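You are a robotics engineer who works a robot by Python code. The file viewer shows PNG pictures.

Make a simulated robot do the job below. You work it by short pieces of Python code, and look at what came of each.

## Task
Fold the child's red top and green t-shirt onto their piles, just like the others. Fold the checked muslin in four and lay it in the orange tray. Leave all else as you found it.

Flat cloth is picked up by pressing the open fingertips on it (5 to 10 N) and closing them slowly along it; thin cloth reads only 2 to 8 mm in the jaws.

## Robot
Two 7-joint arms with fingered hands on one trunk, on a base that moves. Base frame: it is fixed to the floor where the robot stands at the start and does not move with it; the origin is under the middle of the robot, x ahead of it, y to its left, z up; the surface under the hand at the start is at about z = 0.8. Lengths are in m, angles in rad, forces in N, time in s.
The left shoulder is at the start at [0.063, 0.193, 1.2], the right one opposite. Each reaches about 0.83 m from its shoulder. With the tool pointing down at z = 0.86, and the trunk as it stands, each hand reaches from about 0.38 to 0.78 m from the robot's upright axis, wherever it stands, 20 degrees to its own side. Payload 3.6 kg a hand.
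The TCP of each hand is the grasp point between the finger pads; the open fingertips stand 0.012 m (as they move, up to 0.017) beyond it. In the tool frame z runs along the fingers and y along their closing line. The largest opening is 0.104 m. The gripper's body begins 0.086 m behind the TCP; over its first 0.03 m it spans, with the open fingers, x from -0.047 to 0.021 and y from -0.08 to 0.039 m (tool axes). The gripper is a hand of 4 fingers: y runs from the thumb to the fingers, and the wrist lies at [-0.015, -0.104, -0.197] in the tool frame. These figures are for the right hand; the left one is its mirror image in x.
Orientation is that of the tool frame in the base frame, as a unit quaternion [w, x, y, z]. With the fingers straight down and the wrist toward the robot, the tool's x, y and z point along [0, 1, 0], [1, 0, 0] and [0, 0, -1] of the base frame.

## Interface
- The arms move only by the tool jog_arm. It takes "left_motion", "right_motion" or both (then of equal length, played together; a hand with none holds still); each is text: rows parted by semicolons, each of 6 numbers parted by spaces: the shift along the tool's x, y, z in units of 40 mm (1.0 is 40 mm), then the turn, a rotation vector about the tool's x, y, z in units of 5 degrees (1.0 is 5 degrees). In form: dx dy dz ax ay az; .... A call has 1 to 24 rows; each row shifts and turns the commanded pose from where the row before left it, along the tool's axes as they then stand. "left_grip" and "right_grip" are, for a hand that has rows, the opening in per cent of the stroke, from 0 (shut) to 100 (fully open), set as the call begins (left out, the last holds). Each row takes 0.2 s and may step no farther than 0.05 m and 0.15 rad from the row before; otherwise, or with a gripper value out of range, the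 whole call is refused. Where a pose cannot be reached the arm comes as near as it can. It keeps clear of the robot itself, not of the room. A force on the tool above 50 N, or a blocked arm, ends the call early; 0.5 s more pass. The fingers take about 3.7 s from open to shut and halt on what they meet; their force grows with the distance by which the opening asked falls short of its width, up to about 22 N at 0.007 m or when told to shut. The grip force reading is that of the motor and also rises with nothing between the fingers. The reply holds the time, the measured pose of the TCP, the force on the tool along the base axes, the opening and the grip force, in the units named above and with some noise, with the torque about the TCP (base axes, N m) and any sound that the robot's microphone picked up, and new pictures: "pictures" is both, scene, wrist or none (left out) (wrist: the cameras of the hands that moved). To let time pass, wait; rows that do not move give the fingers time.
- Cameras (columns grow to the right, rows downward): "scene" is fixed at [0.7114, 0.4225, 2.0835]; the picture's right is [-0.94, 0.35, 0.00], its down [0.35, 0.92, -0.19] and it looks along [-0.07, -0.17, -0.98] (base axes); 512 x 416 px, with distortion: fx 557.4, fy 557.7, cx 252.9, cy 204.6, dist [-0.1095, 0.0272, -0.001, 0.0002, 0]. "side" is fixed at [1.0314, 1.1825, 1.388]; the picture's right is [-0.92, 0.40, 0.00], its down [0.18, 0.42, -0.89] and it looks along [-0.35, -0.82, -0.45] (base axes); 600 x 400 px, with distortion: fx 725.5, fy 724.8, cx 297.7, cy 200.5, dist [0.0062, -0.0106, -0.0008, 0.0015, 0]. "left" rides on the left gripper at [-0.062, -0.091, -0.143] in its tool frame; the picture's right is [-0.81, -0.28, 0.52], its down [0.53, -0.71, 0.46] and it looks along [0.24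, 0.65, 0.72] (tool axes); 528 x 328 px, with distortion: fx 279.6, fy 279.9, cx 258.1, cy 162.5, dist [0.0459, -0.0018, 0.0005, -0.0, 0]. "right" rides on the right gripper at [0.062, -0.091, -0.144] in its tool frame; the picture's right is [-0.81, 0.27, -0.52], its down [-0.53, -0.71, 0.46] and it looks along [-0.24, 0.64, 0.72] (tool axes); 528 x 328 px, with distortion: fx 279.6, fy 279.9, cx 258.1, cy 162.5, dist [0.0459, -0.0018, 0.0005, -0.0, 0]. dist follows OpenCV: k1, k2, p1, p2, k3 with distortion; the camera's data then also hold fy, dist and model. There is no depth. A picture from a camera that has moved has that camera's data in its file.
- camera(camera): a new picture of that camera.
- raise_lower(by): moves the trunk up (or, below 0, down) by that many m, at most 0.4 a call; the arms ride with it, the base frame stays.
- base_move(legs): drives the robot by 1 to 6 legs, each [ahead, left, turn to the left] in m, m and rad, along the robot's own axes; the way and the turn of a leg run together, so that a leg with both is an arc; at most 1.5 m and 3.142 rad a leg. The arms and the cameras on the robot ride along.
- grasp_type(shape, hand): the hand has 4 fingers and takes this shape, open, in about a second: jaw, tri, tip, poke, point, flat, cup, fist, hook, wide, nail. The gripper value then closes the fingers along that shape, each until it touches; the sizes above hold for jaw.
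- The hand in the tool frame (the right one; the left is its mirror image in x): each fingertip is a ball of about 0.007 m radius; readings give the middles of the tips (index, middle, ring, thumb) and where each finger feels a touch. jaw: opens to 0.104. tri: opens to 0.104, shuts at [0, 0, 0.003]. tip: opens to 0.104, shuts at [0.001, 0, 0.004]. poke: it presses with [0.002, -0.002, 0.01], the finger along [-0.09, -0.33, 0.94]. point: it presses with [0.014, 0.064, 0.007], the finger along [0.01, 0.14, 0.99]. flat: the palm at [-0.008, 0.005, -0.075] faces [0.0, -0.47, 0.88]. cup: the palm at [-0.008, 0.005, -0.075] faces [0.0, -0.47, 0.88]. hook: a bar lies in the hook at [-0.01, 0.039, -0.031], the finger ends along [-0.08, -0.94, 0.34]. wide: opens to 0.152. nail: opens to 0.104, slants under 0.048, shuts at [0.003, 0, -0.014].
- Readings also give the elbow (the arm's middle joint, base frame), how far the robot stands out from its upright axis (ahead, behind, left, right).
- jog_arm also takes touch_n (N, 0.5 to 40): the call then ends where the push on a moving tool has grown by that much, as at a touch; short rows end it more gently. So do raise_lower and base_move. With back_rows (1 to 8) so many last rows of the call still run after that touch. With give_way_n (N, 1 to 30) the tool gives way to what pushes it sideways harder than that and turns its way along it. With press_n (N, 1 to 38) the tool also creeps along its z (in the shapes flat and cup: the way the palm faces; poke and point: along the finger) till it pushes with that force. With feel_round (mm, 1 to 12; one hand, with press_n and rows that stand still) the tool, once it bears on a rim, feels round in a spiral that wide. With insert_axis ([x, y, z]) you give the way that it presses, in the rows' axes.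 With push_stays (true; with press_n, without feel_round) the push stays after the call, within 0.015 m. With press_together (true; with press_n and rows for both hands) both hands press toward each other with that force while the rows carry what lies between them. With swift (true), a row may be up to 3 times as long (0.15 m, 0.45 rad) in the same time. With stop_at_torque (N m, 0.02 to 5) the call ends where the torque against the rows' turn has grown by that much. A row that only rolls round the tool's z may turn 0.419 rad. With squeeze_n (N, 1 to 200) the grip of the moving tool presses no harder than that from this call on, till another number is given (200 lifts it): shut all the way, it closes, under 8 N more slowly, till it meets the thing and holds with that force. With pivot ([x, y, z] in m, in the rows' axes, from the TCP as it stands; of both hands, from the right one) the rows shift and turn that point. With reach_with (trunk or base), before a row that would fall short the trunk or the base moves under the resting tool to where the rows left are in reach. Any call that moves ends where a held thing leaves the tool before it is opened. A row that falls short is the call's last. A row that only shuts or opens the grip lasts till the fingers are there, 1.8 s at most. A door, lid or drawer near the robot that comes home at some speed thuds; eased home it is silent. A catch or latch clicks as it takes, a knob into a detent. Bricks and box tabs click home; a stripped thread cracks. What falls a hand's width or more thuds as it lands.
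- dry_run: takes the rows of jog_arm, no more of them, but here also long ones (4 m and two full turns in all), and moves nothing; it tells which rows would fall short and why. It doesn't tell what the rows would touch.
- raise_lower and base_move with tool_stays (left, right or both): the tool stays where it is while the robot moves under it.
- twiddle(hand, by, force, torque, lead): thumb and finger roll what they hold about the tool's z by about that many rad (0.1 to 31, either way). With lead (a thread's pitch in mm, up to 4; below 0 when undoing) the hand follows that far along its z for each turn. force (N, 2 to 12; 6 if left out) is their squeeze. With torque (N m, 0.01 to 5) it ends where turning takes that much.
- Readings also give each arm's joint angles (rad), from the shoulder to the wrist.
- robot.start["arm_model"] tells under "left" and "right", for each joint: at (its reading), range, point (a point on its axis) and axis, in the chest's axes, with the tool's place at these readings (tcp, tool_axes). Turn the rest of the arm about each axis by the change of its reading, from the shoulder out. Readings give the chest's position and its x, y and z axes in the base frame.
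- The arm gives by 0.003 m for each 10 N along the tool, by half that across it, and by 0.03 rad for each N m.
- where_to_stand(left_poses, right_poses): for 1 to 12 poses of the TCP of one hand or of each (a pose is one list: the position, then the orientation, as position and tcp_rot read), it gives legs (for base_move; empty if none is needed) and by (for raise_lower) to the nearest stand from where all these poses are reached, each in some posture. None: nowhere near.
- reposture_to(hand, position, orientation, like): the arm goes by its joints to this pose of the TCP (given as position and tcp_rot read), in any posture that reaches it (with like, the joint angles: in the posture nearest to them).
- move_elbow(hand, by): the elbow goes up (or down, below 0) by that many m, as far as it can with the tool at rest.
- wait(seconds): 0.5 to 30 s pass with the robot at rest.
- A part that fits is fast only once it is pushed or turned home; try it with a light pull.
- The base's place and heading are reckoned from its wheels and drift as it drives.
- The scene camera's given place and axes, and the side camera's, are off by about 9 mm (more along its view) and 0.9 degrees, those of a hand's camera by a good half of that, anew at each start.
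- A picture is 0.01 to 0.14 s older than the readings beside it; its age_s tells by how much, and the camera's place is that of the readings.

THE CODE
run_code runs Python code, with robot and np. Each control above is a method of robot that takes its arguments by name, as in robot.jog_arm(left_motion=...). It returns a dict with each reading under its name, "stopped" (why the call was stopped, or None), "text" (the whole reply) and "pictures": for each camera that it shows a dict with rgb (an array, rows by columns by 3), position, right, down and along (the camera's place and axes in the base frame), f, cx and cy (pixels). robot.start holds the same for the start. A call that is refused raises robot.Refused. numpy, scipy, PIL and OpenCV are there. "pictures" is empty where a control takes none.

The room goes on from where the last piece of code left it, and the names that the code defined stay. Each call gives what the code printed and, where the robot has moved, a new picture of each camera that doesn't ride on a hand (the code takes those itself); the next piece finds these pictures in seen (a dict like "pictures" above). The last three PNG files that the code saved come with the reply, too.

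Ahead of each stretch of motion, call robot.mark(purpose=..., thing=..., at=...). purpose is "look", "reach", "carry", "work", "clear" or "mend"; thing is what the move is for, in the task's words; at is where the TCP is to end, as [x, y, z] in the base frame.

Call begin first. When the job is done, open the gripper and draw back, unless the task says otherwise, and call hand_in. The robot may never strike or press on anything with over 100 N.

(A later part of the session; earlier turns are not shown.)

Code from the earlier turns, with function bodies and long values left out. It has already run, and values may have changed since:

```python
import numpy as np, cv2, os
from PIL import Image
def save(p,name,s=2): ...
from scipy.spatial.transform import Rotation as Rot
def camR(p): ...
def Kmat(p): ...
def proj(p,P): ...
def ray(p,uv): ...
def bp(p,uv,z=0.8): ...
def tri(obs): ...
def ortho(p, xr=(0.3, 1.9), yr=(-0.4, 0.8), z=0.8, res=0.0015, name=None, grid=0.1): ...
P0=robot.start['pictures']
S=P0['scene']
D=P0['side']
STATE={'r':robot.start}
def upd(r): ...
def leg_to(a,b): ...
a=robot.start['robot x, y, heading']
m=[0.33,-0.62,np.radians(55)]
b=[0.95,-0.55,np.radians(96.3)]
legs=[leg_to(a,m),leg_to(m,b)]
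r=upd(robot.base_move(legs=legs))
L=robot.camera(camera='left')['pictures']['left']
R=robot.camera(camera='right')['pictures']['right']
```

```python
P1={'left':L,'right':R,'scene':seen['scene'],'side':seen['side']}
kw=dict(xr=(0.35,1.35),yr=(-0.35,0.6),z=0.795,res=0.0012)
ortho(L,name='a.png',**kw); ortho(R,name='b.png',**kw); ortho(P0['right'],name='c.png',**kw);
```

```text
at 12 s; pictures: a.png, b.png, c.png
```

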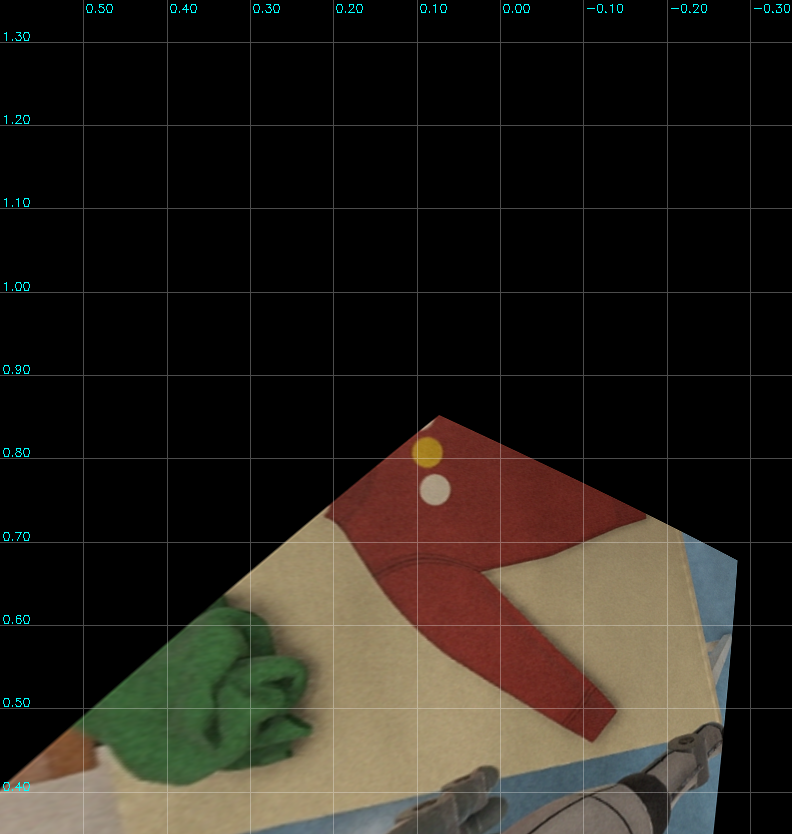

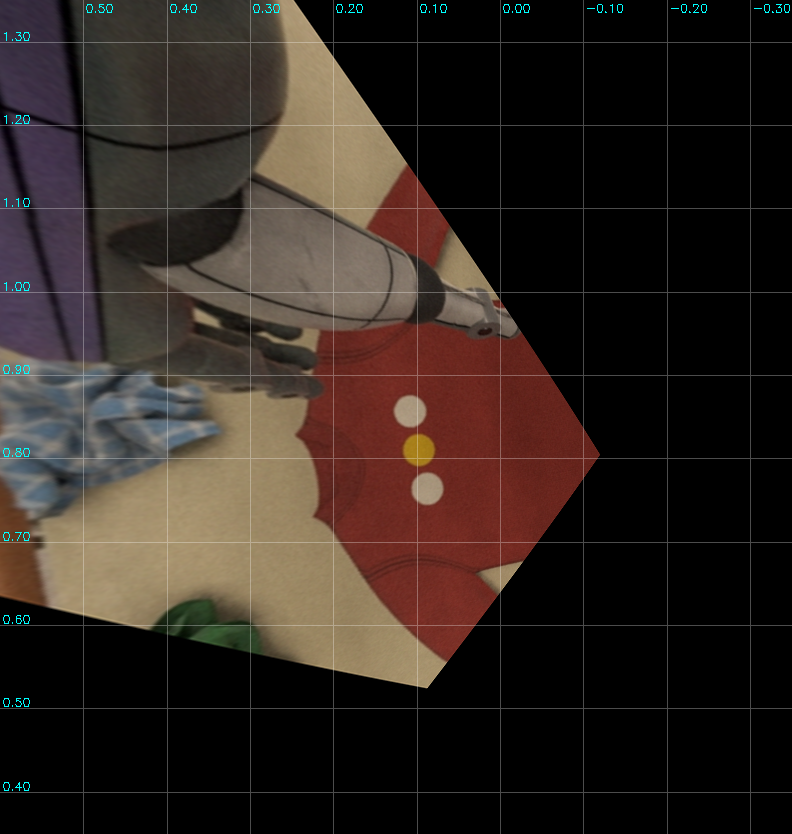

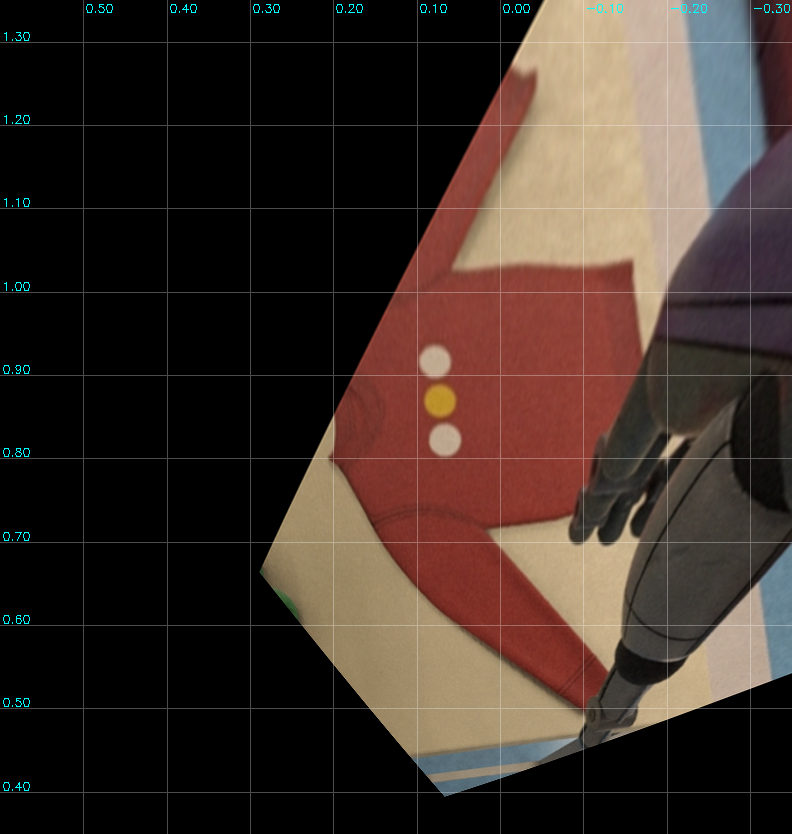

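```python
from scipy.spatial.transform import Slerp
from scipy.interpolate import CubicSpline, PchipInterpolator
TB={'t':np.array([0.47,-0.27,0.]),'th':np.radians(12.0)}   # table frame (u right, v ahead, z up) in the reckoned base frame
def Rz(a): return Rot.from_euler('z',a)
def t2b(p): return Rz(TB['th']).apply(np.array(p,float))+TB['t']
def b2t(p): return Rz(-TB['th']).apply(np.array(p,float)-TB['t'])
R0=Rot.from_matrix(np.diag([-1.,1,-1]))
def ori(yaw=0,pitch=0,roll=0):
    # yaw: ccw from +v; pitch>0: fingers point more ahead; roll>0: about the heading axis
    return Rz(np.radians(yaw))*Rot.from_euler('x',np.radians(pitch))*Rot.from_euler('y',np.radians(roll))*R0
def q2R(q): return Rot.from_quat([q[1],q[2],q[3],q[0]])
def R2q(R): q=R.as_quat(); return [float(q[3]),float(q[0]),float(q[1]),float(q[2])]
def pose(h,r=None):
    r=r or STATE['r']; return b2t(r[h+'_position']), Rz(-TB['th'])*q2R(r[h+'_tcp_rot'])
def ypr(R):
    e=(R*R0.inv()).as_euler('ZXY',degrees=True); return np.round(e,1)
def rows_from(start,poses):
    p,R=start; out=[]
    for q,Q in poses:
        d=R.inv().apply(np.array(q)-p)/0.04; w=(R.inv()*Q).as_rotvec()/np.radians(5)
        out.append(' '.join(f'{x:.4f}' for x in [*d,*w])); p,R=np.array(q,float),Q
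    return '; '.join(out)
def dense(start,wps,n=200,smooth=True):
    ps=np.array([start[0]]+[w[0] for w in wps],float); Rs=Rot.concatenate([start[1]]+[w[1] for w in wps])
    seg=np.maximum(np.linalg.norm(np.diff(ps,axis=0),axis=1),0.3*(Rs[:-1].inv()*Rs[1:]).magnitude())+1e-5
    s=np.r_[0,np.cumsum(seg)]; return ps,Rs,seg
def plan(paths,step=0.04,astep=0.12,ease=True,smooth=True,n=None):
    """paths: {hand:[(p,R),...]} with equally many waypoints; returns {hand:[(p,R) per row]}"""
    D={h:dense(pose(h),w) for h,w in paths.items()}
    seg=np.max([d[2] for d in D.values()],axis=0); s=np.r_[0,np.cumsum(seg)]
    ss=np.linspace(0,s[-1],600); F={}
    cost=np.zeros(599)
    for h,(ps,Rs,_) in D.items():
        f=PchipInterpolator(s,ps) if (smooth and len(s)>2) else (lambda x,ps=ps:np.stack([np.interp(x,s,ps[:,i]) for i in range(3)],-1))
        sl=Slerp(s,Rs); F[h]=(f,sl); P=f(ss); Q=sl(np.clip(ss,0,s[-1]))
        cost=np.maximum(cost,np.maximum(np.linalg.norm(np.diff(P,axis=0),axis=1)/step,(Q[:-1].inv()*Q[1:]).magnitude()/astep))
    c=np.r_[0,np.cumsum(cost+1e-9)]
    if n is None: n=max(1,int(np.ceil(c[-1]+(1.0 if ease and c[-1]>1.5 else 0))))
    w=np.ones(n)
    if ease and n>2: w[0]=w[-1]=0.5
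    tt=np.cumsum(w)/w.sum()*c[-1]; sv=np.clip(np.interp(tt,c,ss),0,s[-1])
    return {h:[(np.array(F[h][0](x)),F[h][1](x)) for x in sv] for h in paths}
def brief(r):
    o=f"t={r.get('time')} stopped={r.get('stopped')}"
    for h in('left','right'):
        if h+'_position' in r:
            p,R=pose(h,r); f=Rz(-TB['th']).apply(r[h+'_contact_force'])
            o+=f"\n  {h}: p={np.round(p,4)} ypr={ypr(R)} F={np.round(f,1)} open={r[h+'_opening']} grip={r[h+'_grip_force']}"
    known=('time','left_','right_','trunk travel','robot x','stands out','chest ')
    extra=[l for l in r['text'].split('\n') if not l.startswith(known)]
    print(o,*(['\n  '+' | '.join(extra)] if extra else []))
def dry(pl):
    n=len(next(iter(pl.values()))); k=int(np.ceil(n/24)); idx=sorted(set(list(range(k-1,n,k))+[n-1]))[-24:]
    r=robot.dry_run(**{h+'_motion':rows_from(pose(h),[pl[h][i] for i in idx]) for h in pl}); return r['text']
LOG=[]
def run(pl,grip=None,quiet=False,hold=0,**kw):
    pl={h:list(v)+[v[-1]]*hold for h,v in pl.items()}
    n=len(next(iter(pl.values()))); st={h:pose(h) for h in pl}; k=int(np.ceil(n/24)); m=int(np.ceil(n/k))
    for i in range(0,n,m):
        a={h+'_motion':rows_from(st[h],pl[h][i:i+m]) for h in pl}
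        if grip and i==0:
            for h,g in grip.items(): a[h+'_grip']=g
        r=upd(robot.jog_arm(**a,**kw)); LOG.append(r['text'])
        st={h:pl[h][min(i+m,n)-1] for h in pl}
        if r['stopped']: break
    if not quiet: brief(r)
    return r
def cam(c): 
    p=dict(robot.camera(camera=c)['pictures'][c]); p['name']=c
    if c in('left','right'):
        p['tcp']=np.array(STATE['r'][c+'_position']); p['q']=STATE['r'][c+'_tcp_rot']
    return p
brief(STATE['r'])
pl=plan({'right':[((0.98,0.10,1.12),ori(-30))]})
print(len(pl['right']),dry(pl))
```

```text
t=12.0 stopped=None
  left: p=[0.0837 0.0318 1.0176] ypr=[ 2.  -0.2  0. ] F=[0.2 0.3 0.1] open=0.1037 grip=0.1
  right: p=[0.4544 0.1715 0.9642] ypr=[2.  0.  0.1] F=[0.1 0.2 0. ] open=0.1037 grip=0.1 
  cut short: leg 1
15 every row is in reach
right fingertips at the last pose, as now bent (base frame): [[1.42, 0.087, 1.118], [1.436, 0.083, 1.117], [1.452, 0.078, 1.121], [1.389, -0.026, 1.119]]
at 12 s; pictures: scene, side
```

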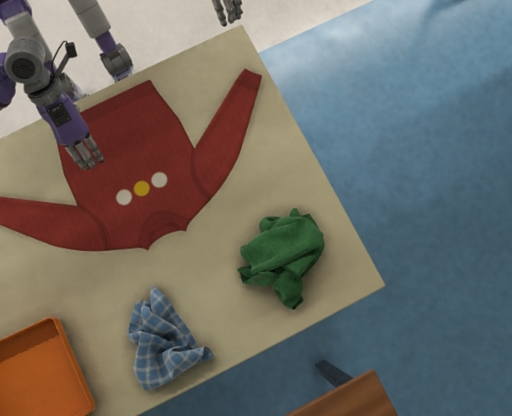

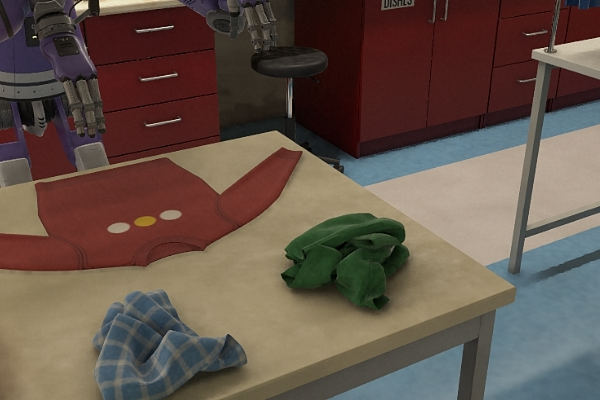

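```python
P1['left']=dict(P1['left'],name='left',tcp=np.array(STATE['r']['left_position']),q=STATE['r']['left_tcp_rot'])
P1['right']=dict(P1['right'],name='right',tcp=np.array(STATE['r']['right_position']),q=STATE['r']['right_tcp_rot'])
P1['r']=dict(STATE['r'])
tgt=(0.98,0.08,1.10)
robot.mark(purpose='look',thing='piles',at=[float(x) for x in t2b(tgt)])
pl=plan({'right':[(tgt,ori(-35))]},step=0.045)
r=run(pl)
R2=cam('right'); save(R2,'right2.png',2.5)
```

```text
t=15.3 stopped=None
  left: p=[0.0829 0.0315 1.0174] ypr=[ 1.9 -0.2  0. ] F=[-0.1  0.  -0.1] open=0.1037 grip=0.0
  right: p=[0.979  0.0788 1.1008] ypr=[-35.   0.   0.] F=[-0.1  0.   0.1] open=0.1037 grip=0.0 
  right joints allow a turn about the tool's z of: [0.873, -1.92]
at 15 s; pictures: scene, side, right2.png
```

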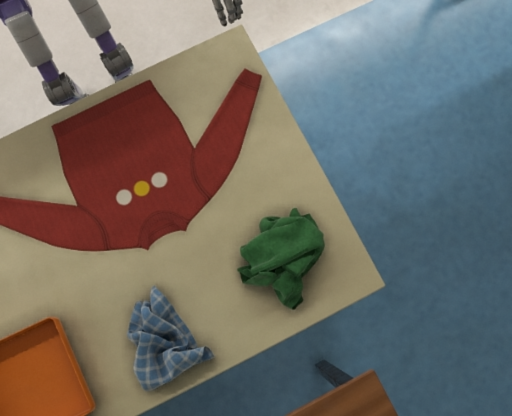

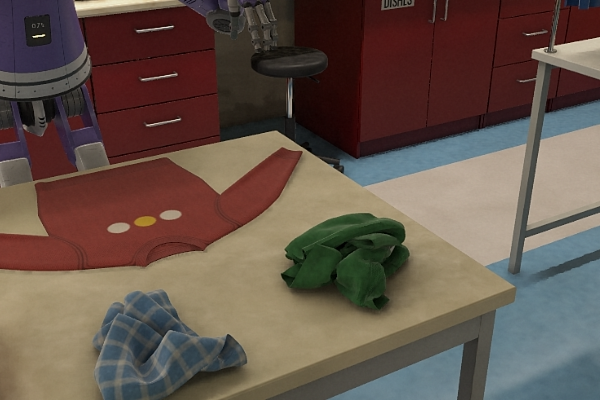

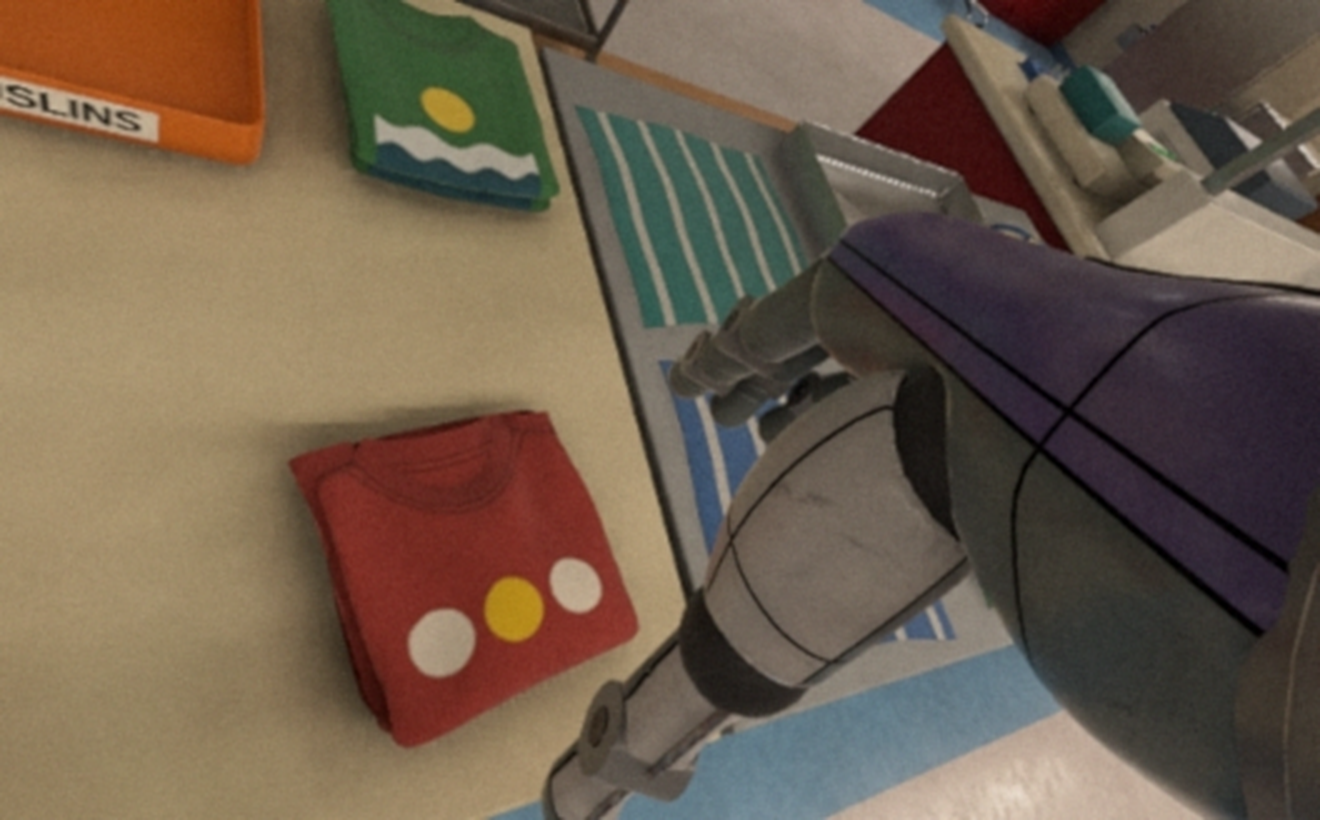

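```python
def toT(p,TBx=None):
    TBx=TBx or TB; q=dict(p); Rm=Rz(-TBx['th'])
    q['position']=Rm.apply(np.array(p['position'])-TBx['t'])
    for k in('right','down','along'): q[k]=Rm.apply(np.array(p[k]))
    return q
def omap(p,ur=(-0.05,1.25),vr=(-0.05,0.8),z=0.795,res=0.001,name=None,grid=0.1,marks=(),gamma=1.0,alpha=0.25):
    us=np.arange(ur[0],ur[1],res); vs=np.arange(vr[1],vr[0],-res); U,V=np.meshgrid(us,vs)
    P=np.stack([U.ravel(),V.ravel(),np.full(U.size,z)],1)
    uv=np.nan_to_num(proj(p,P),nan=-10).astype(np.float32).reshape(len(vs),len(us),2)
    im=cv2.remap(np.ascontiguousarray(p['rgb']),uv[...,0],uv[...,1],cv2.INTER_CUBIC)
    if gamma!=1: im=(255*(im/255.)**gamma).astype(np.uint8)
    if grid:
        ov=im.copy()
        gu=np.arange(np.ceil(ur[0]/grid-1e-6)*grid,ur[1],grid); gv=np.arange(np.ceil(vr[0]/grid-1e-6)*grid,vr[1],grid)
        for u in gu: c=int(round((u-ur[0])/res)); cv2.line(ov,(c,0),(c,im.shape[0]),(255,255,255),1)
        for v in gv: r=int(round((vr[1]-v)/res)); cv2.line(ov,(0,r),(im.shape[1],r),(255,255,255),1)
        im=cv2.addWeighted(ov,alpha,im,1-alpha,0)
        for u in gu: cv2.putText(im,f'{u:.2f}',(int(round((u-ur[0])/res))+2,12),0,0.4,(0,255,255),1)
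        for v in gv: cv2.putText(im,f'{v:.2f}',(2,int(round((vr[1]-v)/res))-2),0,0.4,(0,255,255),1)
    for m in marks:
        cv2.drawMarker(im,(int(round((m[0]-ur[0])/res)),int(round((vr[1]-m[1])/res))),(0,255,255),cv2.MARKER_CROSS,10,1)
    if name: Image.fromarray(im).save(name)
    return im
def avgcam(c,n=6):
    ps=[cam(c) for _ in range(n)]; p=dict(ps[-1]); p['rgb']=np.clip(np.mean([q['rgb'].astype(float) for q in ps],0)+.5,0,255).astype(np.uint8); 
    p['_same']=bool((ps[0]['rgb']==ps[-1]['rgb']).all()); return p
R2=avgcam('right'); print(R2['_same'])
omap(toT(R2),ur=(0.6,1.3),vr=(-0.05,0.8),z=0.82,res=0.0008,name='a.png',grid=0.05)
def crop(p,box,s,name,gamma=1.0):
    a=(p['rgb'] if isinstance(p,dict) else p)[box[1]:box[3],box[0]:box[2]]
    a=(255*(a/255.)**gamma).astype(np.uint8)
    Image.fromarray(a).resize((int(a.shape[1]*s),int(a.shape[0]*s)),Image.BICUBIC).save(name)
crop(R2,(100,150,270,310),6,'b.png',0.7); crop(R2,(110,0,250,100),7,'c.png',0.7)
```

```text
False
at 15 s; pictures: a.png, b.png, c.png
```

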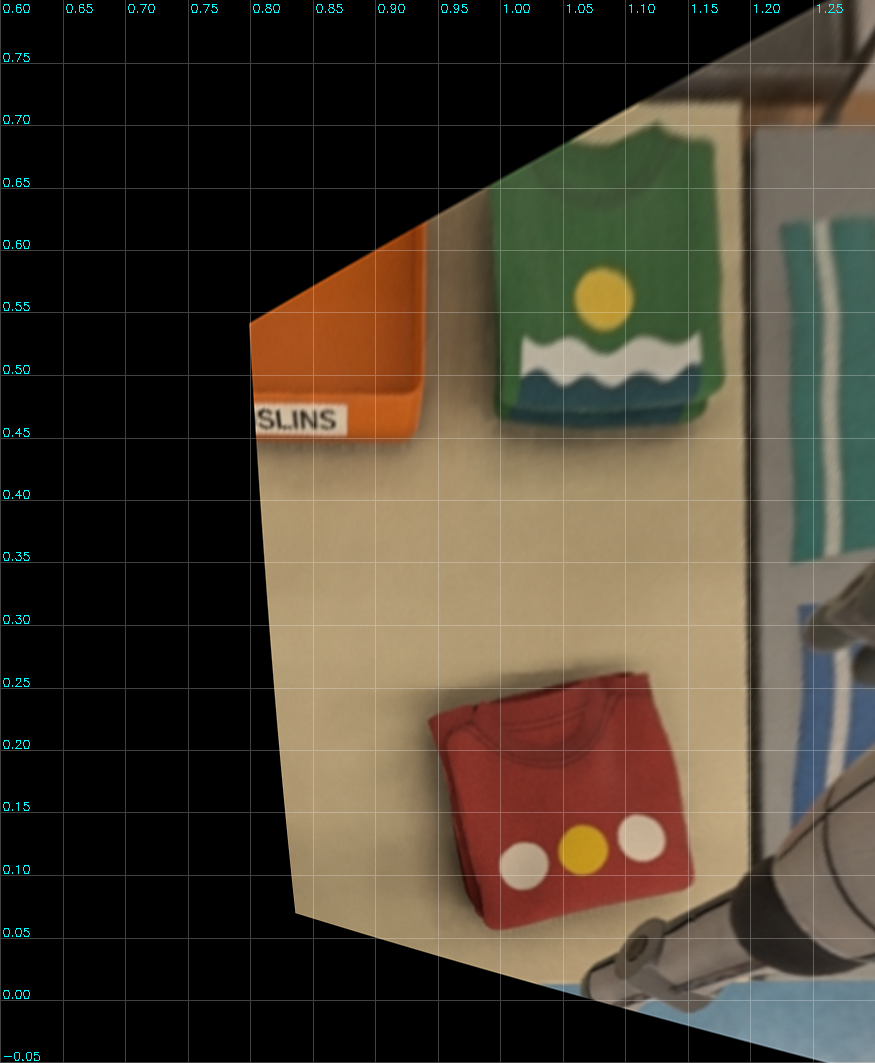

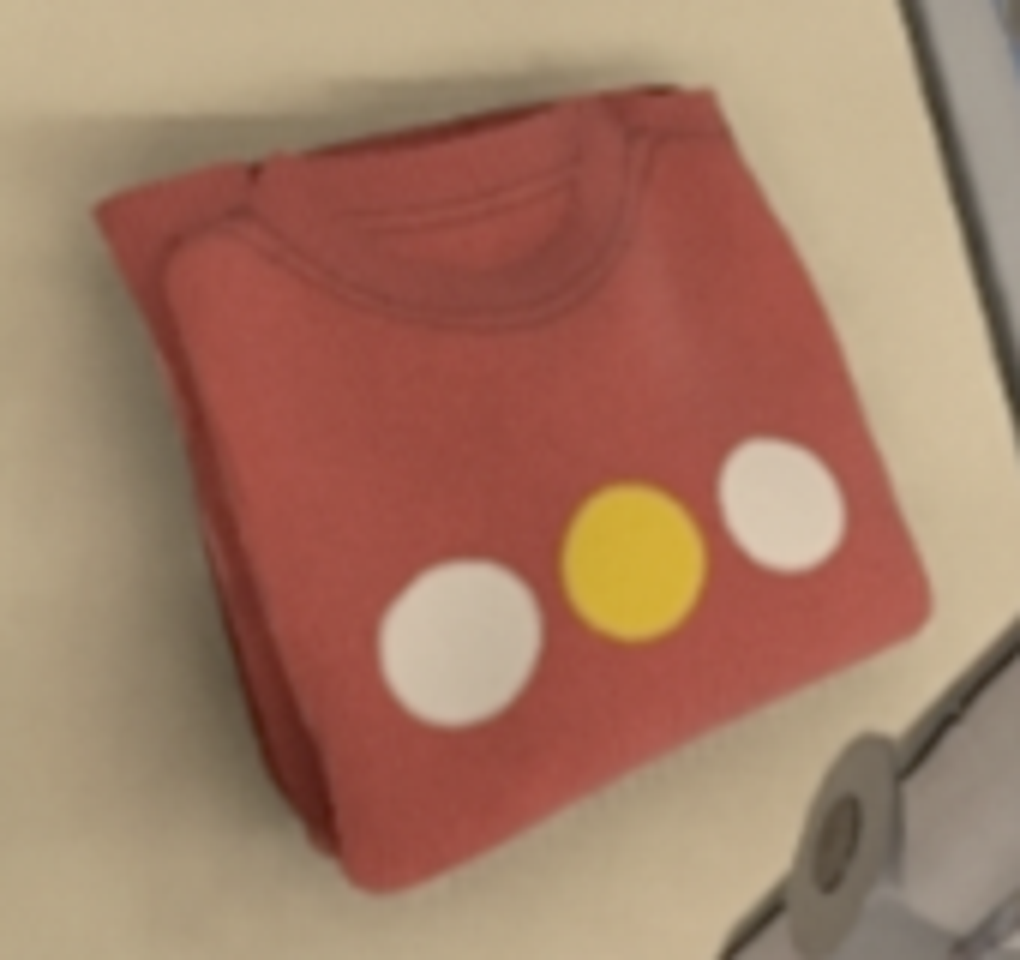

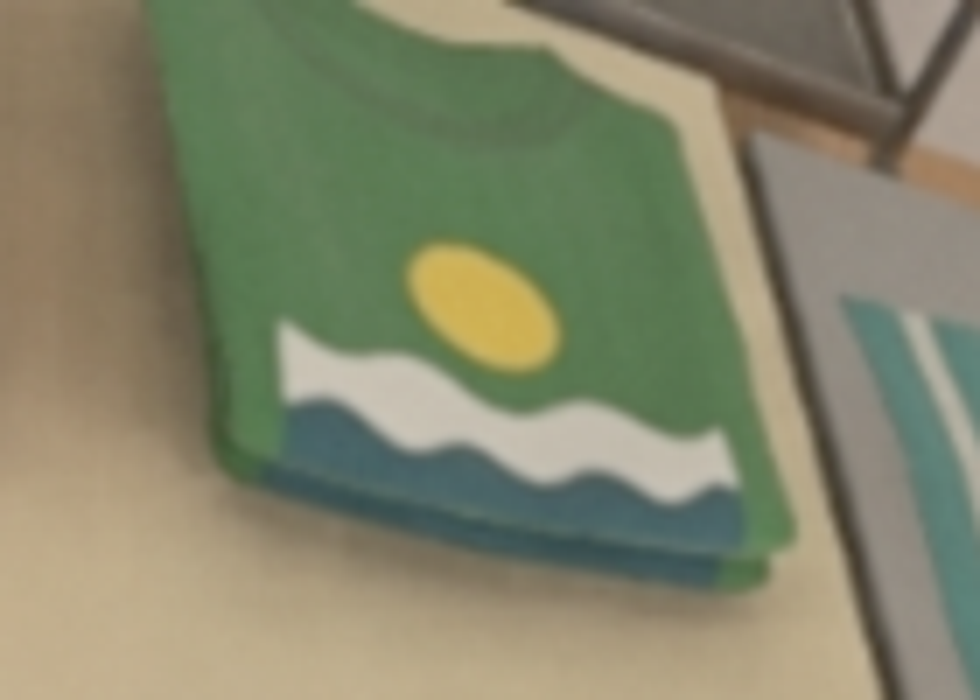

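```python
TW={'t':np.array([0.487,-0.249,0.]),'th':np.radians(6.3)}
Sav=avgcam('scene',8); Dav=avgcam('side',8)
for c in('left','right'):
    P0[c]=dict(P0[c],name=c,tcp=np.array(robot.start[c+'_position']),q=robot.start[c+'_tcp_rot'])
omap(toT(Sav,TW),ur=(-0.05,0.95),vr=(-0.05,0.8),z=0.797,name='a.png',grid=0.05,alpha=0.15)
crop(P1['right'],(230,110,350,200),8,'b.png',0.6); crop(P1['left'],(170,100,290,190),8,'c.png',0.6)
for c in('left','right'):
    p=P1[c]; tips=np.array(P1['r'][c+'_fingertips']); W=q2R(p['q']).apply(tips)+p['tcp']; print(c,proj(p,W))
```

```text
left [[242.90171053 150.080867  ]
 [224.96647937 161.67773172]
 [205.87335088 169.54363549]
 [287.68228709 316.89726807]]
right [[271.03976339 150.65031353]
 [287.70447121 161.3719145 ]
 [306.46711815 170.9941805 ]
 [223.50031531 316.1732411 ]]
at 15 s; pictures: a.png, b.png, c.png
```

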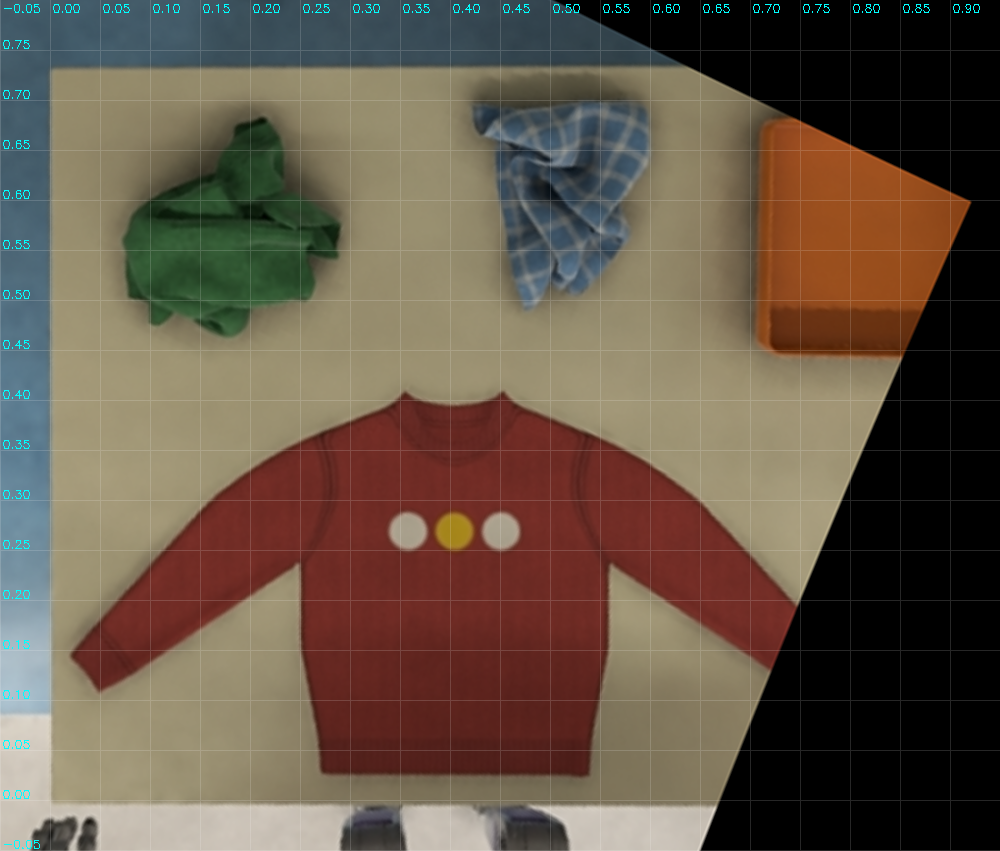

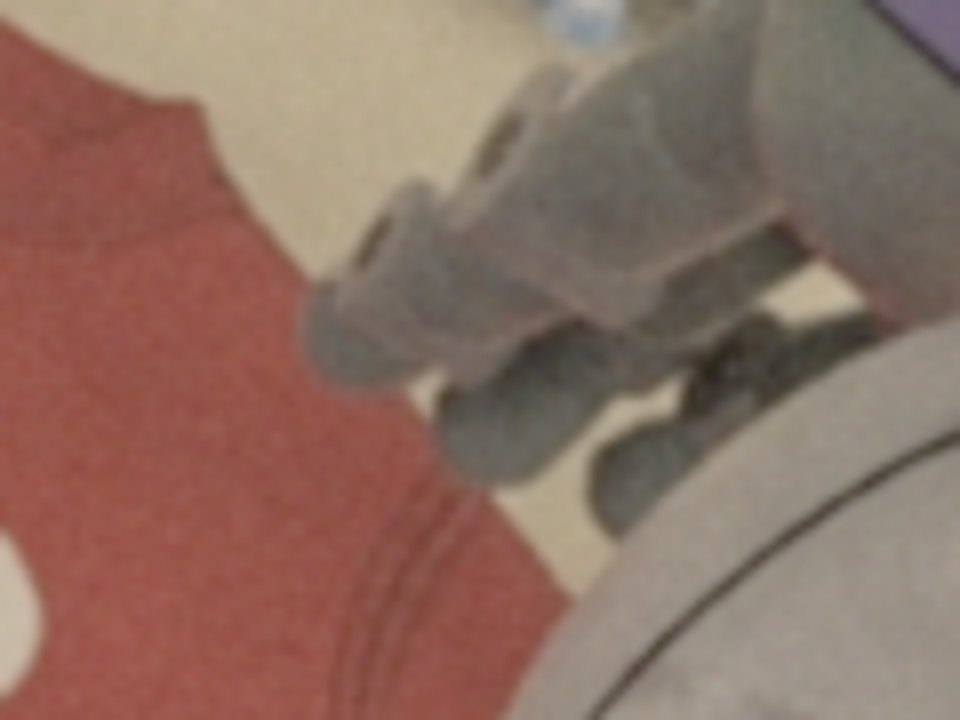

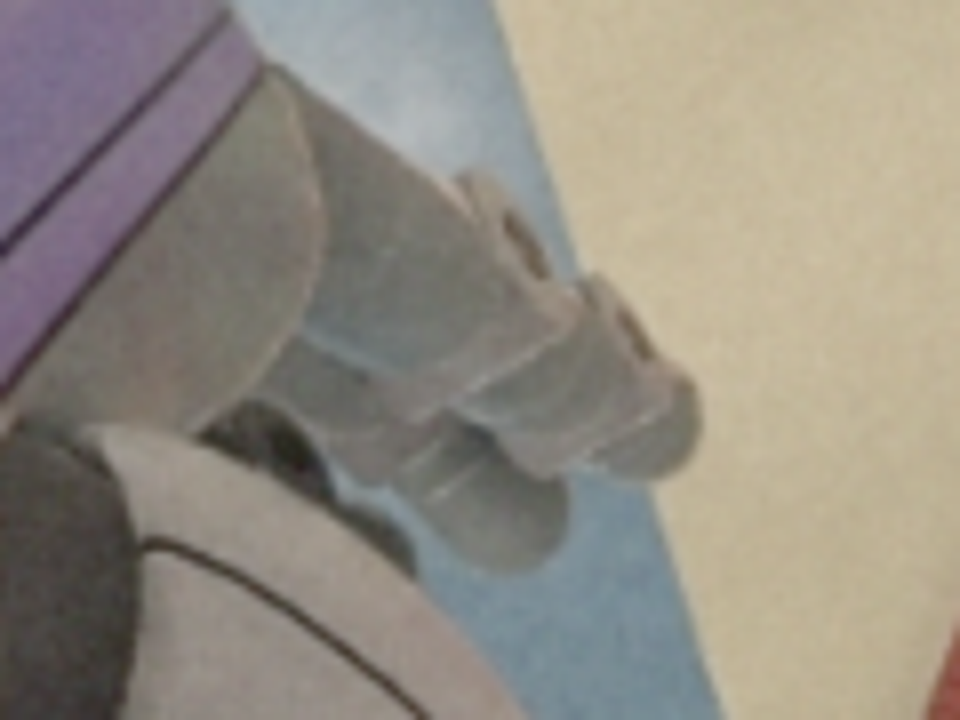

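```python
from scipy.optimize import least_squares
from scipy.ndimage import map_coordinates, gaussian_filter
feat={'d0':(0.358,0.269),'d1':(0.404,0.269),'d2':(0.451,0.269),'c0':(0.355,0.405),'c1':(0.453,0.405),'a0':(0.251,0.238),'a1':(0.559,0.237),'h0':(0.271,0.027),'h1':(0.540,0.025),'cf':(0.037,0.128)}
IM={'scene':(Sav,'W'),'side':(Dav,'W'),'l0':(P0['left'],'W'),'r0':(P0['right'],'W'),'l1':(P1['left'],'B'),'r1':(P1['right'],'B'),'r2':(R2,'B')}
vis={'side':list(feat),'l0':['c0','c1'],'r0':['d0','d1','d2','c0','a0','a1','h1'],'l1':['d0','a0','cf'],'r1':['d0','d1','d2','c0','c1','a0']}
def redness(im):
    a=im.astype(np.float32)+1; return (a[...,0]-a[...,1])/(a[...,0]+a[...,1])
def patch(p,c,w,z=0.799,res=0.0005): return omap(p,ur=(c[0]-w,c[0]+w),vr=(c[1]-w,c[1]+w),z=z,res=res,grid=0)
ref=toT(Sav,TW); OBS=[]
for k,c in feat.items(): OBS.append(('scene',k,proj(ref,[*c,0.799])[0]))
tiles=[]
for n,ks in vis.items():
    p=toT(IM[n][0],TW if IM[n][1]=='W' else TB)
    off={'side':(-0.015,0.022),'l0':(-0.005,0.005),'r0':(0.01,0.008),'l1':(0,0),'r1':(0.002,0.018)}[n]
    for k in ks:
        c=np.array(feat[k]); w=0.022
        A=redness(patch(ref,c,w)); c2=c+off; Bm=patch(p,c2,w+0.018); B=redness(Bm)
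        M=cv2.matchTemplate(B,A,cv2.TM_CCOEFF_NORMED); _,mx,_,loc=cv2.minMaxLoc(M)
        d=np.array([loc[0]*0.0005-0.018,-(loc[1]*0.0005-0.018)])
        print(n,k,round(mx,2),np.round(c2+d-c,4))
        if mx>0.85: OBS.append((n,k,proj(p,[*(c2+d),0.799])[0]))
for i,n in enumerate(['l1','r2','side']):
    omap(toT(IM[n][0],TW if IM[n][1]=='W' else TB),z=0.795,res=0.0015,name='abc'[i]+'.png')
```

```text
side d0 0.99 [-0.0155  0.0235]
side d1 0.99 [-0.0155  0.024 ]
side d2 0.98 [-0.0165  0.024 ]
side c0 0.98 [-0.014   0.0255]
side c1 0.99 [-0.0155  0.026 ]
side a0 0.99 [-0.013  0.025]
side a1 0.99 [-0.0155  0.0265]
side h0 0.95 [-0.0115  0.0275]
side h1 0.89 [-0.0165  0.0295]
side cf 0.95 [-0.0145  0.018 ]
l0 c0 1.0 [-0.0125  0.0105]
l0 c1 0.99 [-0.016   0.0105]
r0 d0 0.99 [0.005 0.007]
r0 d1 0.99 [0.0055 0.008 ]
r0 d2 0.99 [0.006  0.0085]
r0 c0 0.99 [0.001 0.008]
r0 a0 0.99 [0.002 0.003]
r0 a1 0.98 [0.0015 0.0115]
r0 h1 0.99 [0.0095 0.0085]
l1 d0 0.98 [-0.001   0.0065]
l1 a0 0.99 [0.    0.004]
l1 cf 0.99 [0.004 0.009]
r1 d0 0.99 [0.005 0.016]
r1 d1 0.99 [0.0055 0.0165]
r1 d2 0.99 [0.006  0.0175]
r1 c0 0.99 [0.0045 0.015 ]
r1 c1 0.99 [0.004 0.016]
r1 a0 0.99 [0.0035 0.0115]
at 15 s; pictures: a.png, b.png, c.png
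```

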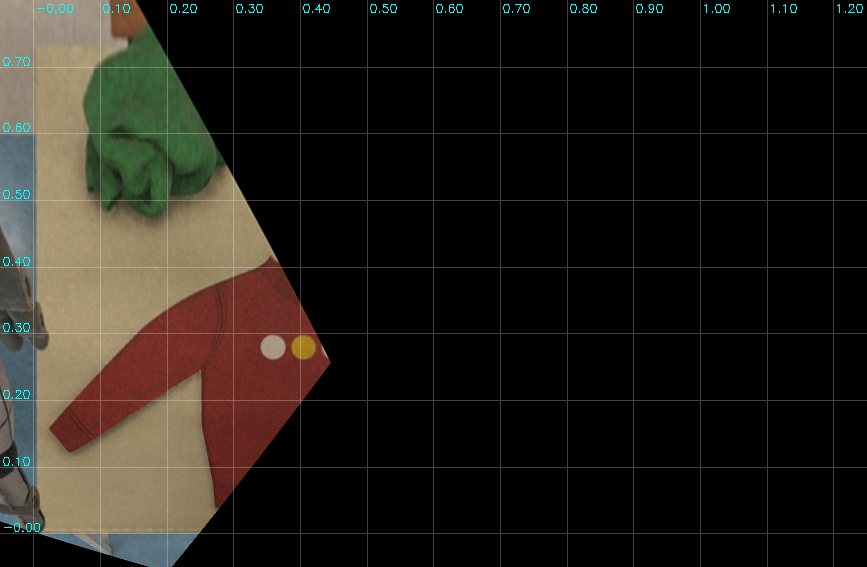

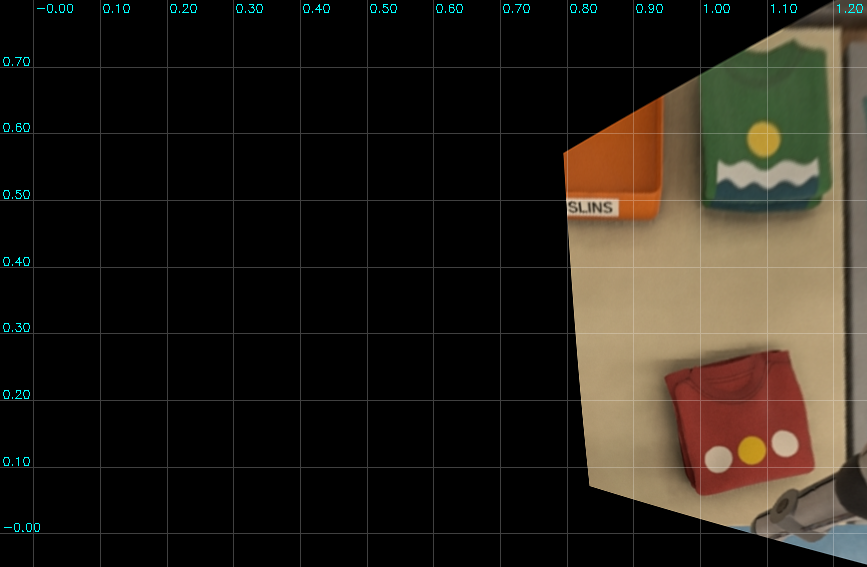

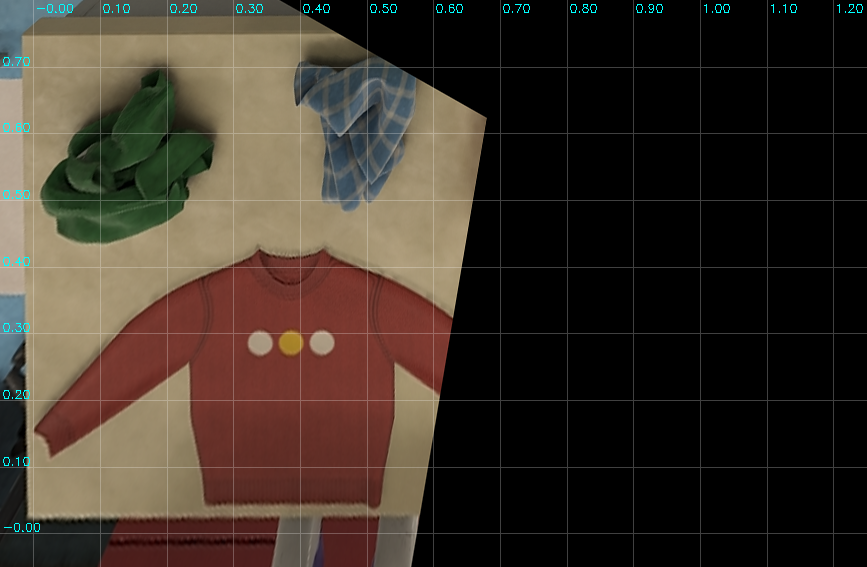

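```python
def edge_pts(p,edge,rng,guess,w=0.012,z=0.795,n=6,bright=False):
    out=[]; img=p['rgb'].astype(np.float32)
    for s in np.linspace(rng[0],rng[1],n):
        t=np.arange(guess-w,guess+w,0.0005); prof=0
        for ds in np.linspace(-0.01,0.01,9):
            P=np.stack([np.full_like(t,s+ds),t,np.full_like(t,z)],1) if edge in('F','K') else np.stack([t,np.full_like(t,s+ds),np.full_like(t,z)],1)
            uv=np.nan_to_num(proj(p,P),nan=-5); prof=prof+np.stack([map_coordinates(img[...,c],[uv[:,1],uv[:,0]],order=1) for c in range(3)],1)/9
        f=prof[:,0]-prof[:,2]+0.3*prof[:,1] if not bright else prof.sum(1)
        g=np.gradient(gaussian_filter(f,3,mode='nearest'))*(1 if edge in('F','L') else -1); i=int(np.argmax(g))
        P=[s,t[i],z] if edge in('F','K') else [t[i],s,z]
        out.append((edge,proj(p,P)[0],round(float(t[i]),4)))
    return out
EOBS=[]
spec=[('scene','F',(0.08,0.26),-0.003,0),('scene','F',(0.56,0.63),-0.004,0),('scene','L',(0.12,0.7),0.0,0),('scene','K',(0.03,0.6),0.732,0),
('side','F',(0.02,0.23),0.024,0),('side','L',(0.06,0.6),-0.013,0),('side','K',(0.03,0.33),0.747,1),
('l1','L',(0.1,0.25),0.004,0),('l1','L',(0.37,0.58),0.004,0),('r2','F',(1.05,1.07),0.012,0),('r2','R',(0.15,0.68),1.21,0),('r2','K',(1.15,1.195),0.757,0),
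('l0','L',(0.38,0.62),-0.005,1),('l0','K',(0.62,1.1),0.738,0),('r0','L',(0.2,0.33),0.003,0),('r0','F',(0.58,0.75),0.0,0)]
for n,e,rng,g,b in spec:
    p=toT(IM[n][0],TW if IM[n][1]=='W' else TB); es=edge_pts(p,e,rng,g,bright=b,n=4); print(n,e,[x[2] for x in es])
    EOBS+=[(n,x[0],x[1]) for x in es]
TIP={'right':np.array([[274.8,150.8],[291.7,162.7],[310.6,170.2]]),'left':np.array([[249.7,152.1],[232.8,163.6],[213.9,170.2]])}
def corr(p,d):
    q=dict(p); M=camR(p); q['position']=np.array(p['position'])+np.array(d[:3])@M
    M2=Rot.from_rotvec(d[3:]).as_matrix()@M; q['right'],q['down'],q['along']=M2; return q
keys=list(feat)
def unpack(x):
    C={'scene':x[0:6],'side':x[6:12],'left':x[12:18],'right':x[18:24]}
    Tw={'t':np.array([x[24],x[25],0]),'th':x[26]}; Tb={'t':np.array([x[27],x[28],0]),'th':x[29]}
    return C,Tw,Tb,x[30],x[31],x[32],x[33:].reshape(-1,3)
def resid(x,zmeas=None):
    C,Tw,Tb,zt,Wd,Ln,X=unpack(x); r=[]
    cams={n:toT(corr(p,C[p['name']]),Tw if f=='W' else Tb) for n,(p,f) in IM.items()}
    for n,k,uv in OBS: r+=list((proj(cams[n],X[keys.index(k)])[0]-uv)/(0.5 if k[0]=='d' else 1.0))
    for n,e,uv in EOBS:
        P=bp(cams[n],uv,zt); d={'F':P[1],'L':P[0],'K':P[1]-Wd,'R':P[0]-Ln}[e]; r.append(d/0.003)
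    for c in('left','right'):
        p=corr(P1[c],C[c]); tips=np.array(P1['r'][c+'_fingertips'])[:3]; r+=list(((proj(p,q2R(p['q']).apply(tips)+p['tcp'])-TIP[c])/1.5).ravel())
    for c in C:
        sp,sa=(0.006,0.010) if c in('scene','side') else (0.003,0.006)
        r+=list(C[c][:3]/sp)+list(C[c][3:]/sa)
    r+=list((X[:,2]-zt-0.004)/0.002)
    r.append((zt-0.797)/0.01 if zmeas is None else (zt-zmeas)/0.0007)
    return np.array(r)
x0=np.r_[np.zeros(24),TW['t'][:2],TW['th'],TB['t'][:2],TB['th'],0.795,0.73,1.2,np.array([[*feat[k],0.799] for k in keys]).ravel()]
sol=least_squares(resid,x0,loss='soft_l1',x_scale=0.01); CC,Tw,Tb,ZT,Wd,Ln,X=unpack(sol.x)
np.set_printoptions(suppress=True,precision=4,linewidth=160)
print(sol.cost,len(sol.fun)); print(CC,Tw,Tb,np.degrees(Tb['th']),ZT,Wd,Ln); print(dict(zip(keys,np.round(X,4).tolist()))); print(np.round(sol.fun,1))
print('sd',np.sqrt(np.diag(np.linalg.inv(sol.jac.T@sol.jac)))[24:33])
```

```text
scene F [-0.0085, -0.0095, -0.01, 0.0005]
scene F [-0.001, -0.001, -0.0015, -0.0015]
scene L [0.0, 0.0, -0.0005, -0.0005]
scene K [0.733, 0.7335, 0.734, 0.7345]
side F [0.0225, 0.0235, 0.023, 0.0245]
side L [-0.01, -0.012, -0.011, -0.013]
side K [0.7475, 0.748, 0.7485, 0.7495]
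l1 L [0.0045, 0.004, 0.004, 0.004]
l1 L [0.004, 0.0035, 0.0035, 0.003]
r2 F [0.0115, 0.0115, 0.0115, 0.0115]
r2 R [1.218, 1.216, 1.214, 1.2115]
r2 K [0.758, 0.7585, 0.758, 0.7585]
l0 L [-0.007, -0.0075, -0.0075, -0.008]
l0 K [0.7415, 0.743, 0.7445, 0.746]
r0 L [-0.0045, -0.0055, -0.006, -0.007]
r0 F [0.004, 0.0055, 0.004, 0.0075]
19.184564237487464 187
{'scene': array([ 0.0038,  0.0001, -0.0031,  0.0022, -0.003 ,  0.0088]), 'side': array([-0.0049, -0.0056, -0.0056, -0.0015,  0.0077,  0.0003]), 'left': array([-0.0056, -0.0009, -0.0075, -0.0026, -0.0033,  0.0071]), 'right': array([-0.0037, -0.0009, -0.    ,  0.0025, -0.0015, -0.0041])} {'t': array([ 0.486 , -0.2479,  0.    ]), 'th': np.float64(0.12317121745901771)} {'t': array([ 0.4731, -0.2636,  0.    ]), 'th': np.float64(0.21684345262672028)} 12.424214650556078 0.7988304018880154 0.7353897296116645 1.2078185247653515
{'d0': [0.3585, 0.2721, 0.8036], 'd1': [0.4043, 0.2721, 0.8035], 'd2': [0.4508, 0.272, 0.8038], 'c0': [0.3565, 0.4074, 0.8018], 'c1': [0.4535, 0.407, 0.8016], 'a0': [0.2511, 0.2397, 0.802], 'a1': [0.5594, 0.2392, 0.8021], 'h0': [0.2712, 0.0305, 0.8029], 'h1': [0.5387, 0.0291, 0.8032], 'cf': [0.0367, 0.1312, 0.8036]}
[-0.1  0.2  0.   0.3  0.3  0.2 -0.2  0.1  0.2 -0.  -0.2 -0.5 -0.2  0.3 -0.4  0.   0.   0.4 -0.1 -0.6 -0.6  0.  -0.1 -0.1 -0.1 -0.1 -0.6 -0.5 -0.1 -0.6 -0.1
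 -0.2  0.6  0.2  0.4  0.   0.1  0.3  0.   0.9  0.4  0.2  0.1  0.4 -0.3  0.2 -0.   0.2 -0.2 -0.2 -0.3  0.1 -0.4  0.3  1.2 -0.4  0.6  0.1 -0.  -0.2  0.1 -0.6
 -0.1 -0.1 -0.4 -0.1 -0.   0.  -0.2  0.3  0.1 -0.4  0.4  0.  -0.  -0.1 -1.2 -1.6 -1.8  1.6  0.7  0.7  0.5  0.5  0.   0.3  0.4  0.7  0.5  0.3  0.1 -0.1  0.
  0.1 -0.3 -0.1 -0.  -0.1  0.8  0.8 -0.2 -0.3 -0.4 -0.4 -0.1 -0.2 -0.2 -0.1  0.1 -0.   0.1  0.  -0.2 -0.2 -0.2 -0.3 -0.1  0.   0.1 -0.   0.2  0.3  0.   0.1
  0.   0.1  0.3  0.3  0.1  0.  -0.  -0.1 -0.8 -0.9 -0.8 -0.9  0.3  0.5 -0.4  0.5 -0.1  0.1 -0.6 -0.2 -0.4  0.4  0.4  0.1  0.1 -0.7  0.1  0.6  0.6  0.  -0.5
  0.2 -0.3  0.9 -0.8 -0.9 -0.9 -0.2  0.8  0.  -1.9 -0.3 -2.5 -0.4 -0.6  1.2 -1.2 -0.3 -0.   0.4 -0.3 -0.7  0.4  0.3  0.5 -0.5 -0.6 -0.4 -0.4  0.   0.2  0.4
  0.2]
sd [0.0029 0.0032 0.0043 0.0022 0.0026 0.0032 0.0029 0.0037 0.004 ]
at 15 s; pictures: none, as the robot has not moved
```

```python
TB.update(Tb); TW.update(Tw)
def tcam(c,n=1):
    p=avgcam(c,n) if n>1 else cam(c)
    q=toT(corr(p,CC[c]),TW if c in('scene','side') else TB); q['raw']=p; return q
def dryw(paths):
    r=robot.dry_run(**{h+'_motion':rows_from(pose(h),w) for h,w in paths.items()})
    return '\n'.join(l for l in r['text'].split('\n') if 'fingertips at the last' not in l)
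def robotT():
    x,y,h=STATE['r']['robot x, y, heading']; return b2t([x,y,0])[:2],np.degrees(h-TB['th'])-90
print(robotT())
uc=0.405;a=0.11
def sym(seq,a=a,uc=uc): return {'left':[((uc-a,v,z),ori(y,p)) for v,z,p,y in seq],'right':[((uc+a,v,z),ori(-y,p)) for v,z,p,y in seq]}
for endp in (0,25,45):
    print(endp,dryw(sym([(0.36,0.86,0,0),(0.36,0.812,0,0),(0.34,1.0,10,0),(0.40,1.2,30,0),(0.46,1.17,35,0),(0.35,1.05,35,0),(0.2,0.9,endp,0),(0.07,0.82,endp,0),(0.03,0.83,endp,0)])))
```

```text
(array([ 0.4255, -0.3249]), np.float64(1.6822167247145074))
0 every row is in reach
25 every row is in reach
45 every row is in reach
at 15 s; pictures: scene, side
```

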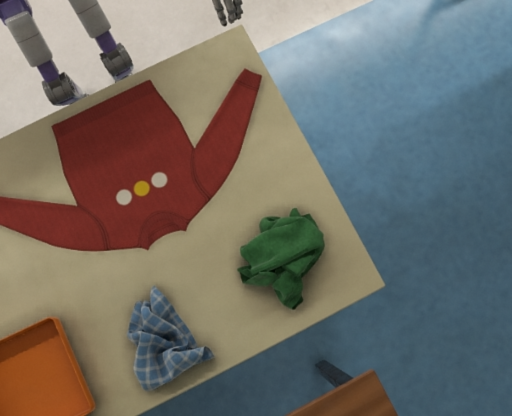

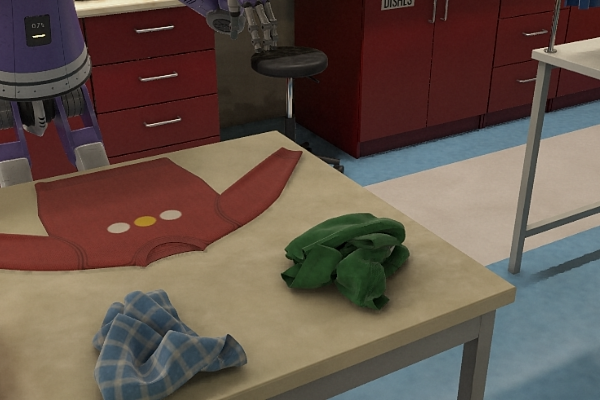

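```python
def mark(purpose,thing,p): robot.mark(purpose=purpose,thing=thing,at=[round(float(x),4) for x in t2b(p)])
def tips(h,r=None):
    r=r or STATE['r']; p,R=pose(h,r); return R.apply(np.array(r[h+'_fingertips']))+p
def hands(name='h.png',s=1.5,gamma=0.75,n=3,box=None):
    Ls=tcam('left',n); Rs=tcam('right',n)
    a,b=Ls['rgb'],Rs['rgb']
    if box: a=a[box[1]:box[3],528-box[2]:528-box[0]]; b=b[box[1]:box[3],box[0]:box[2]]
    im=np.concatenate([a,b],1); im=(255*(im/255.)**gamma).astype(np.uint8)
    Image.fromarray(im).resize((int(im.shape[1]*s),int(im.shape[0]*s)),Image.BICUBIC).save(name); return Ls,Rs
mark('reach','red top',(uc+a,0.357,0.815))
pl=plan({'left':[((uc-a-0.02,0.32,0.90),ori(0)),((uc-a,0.357,0.826),ori(0))],'right':[((uc+a+0.06,0.32,0.91),ori(-5)),((uc+a,0.357,0.826),ori(0))]},step=0.043)
r=run(pl,grip={'left':36,'right':36})
print(r['left_fingertips'],r['right_fingertips']); print(tips('left'),tips('right'))
Lc,Rc=hands()
```

```text
t=19.0 stopped=None
  left: p=[0.2947 0.3574 0.8267] ypr=[0.2 0.1 0.1] F=[-0.2  0.3  0.4] open=0.0386 grip=0.0
  right: p=[0.5156 0.3579 0.8255] ypr=[-0.   0.1 -0.4] F=[-0.1  0.   0. ] open=0.0386 grip=0.0 
  left joints allow a turn about the tool's z of: [0.873, -1.047] | right joints allow a turn about the tool's z of: [0.873, -1.047]
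[[-0.006, 0.0245, 0.004], [0.0113, 0.0264, 0.0036], [0.0272, 0.0252, 0.0005], [-0.0001, -0.0272, 0.0031]] [[0.0062, 0.026, 0.0036], [-0.0103, 0.0255, 0.0033], [-0.0269, 0.025, 0.0006], [-0.0011, -0.027, 0.0026]]
[[0.3006 0.3819 0.8227]
 [0.2833 0.3837 0.8232]
 [0.2674 0.3825 0.8263]
 [0.2949 0.3302 0.8235]] [[0.5095 0.384  0.8219]
 [0.526  0.3834 0.8223]
 [0.5425 0.3829 0.8251]
 [0.5167 0.3309 0.8229]]
at 19 s; pictures: scene, side, h.png
```

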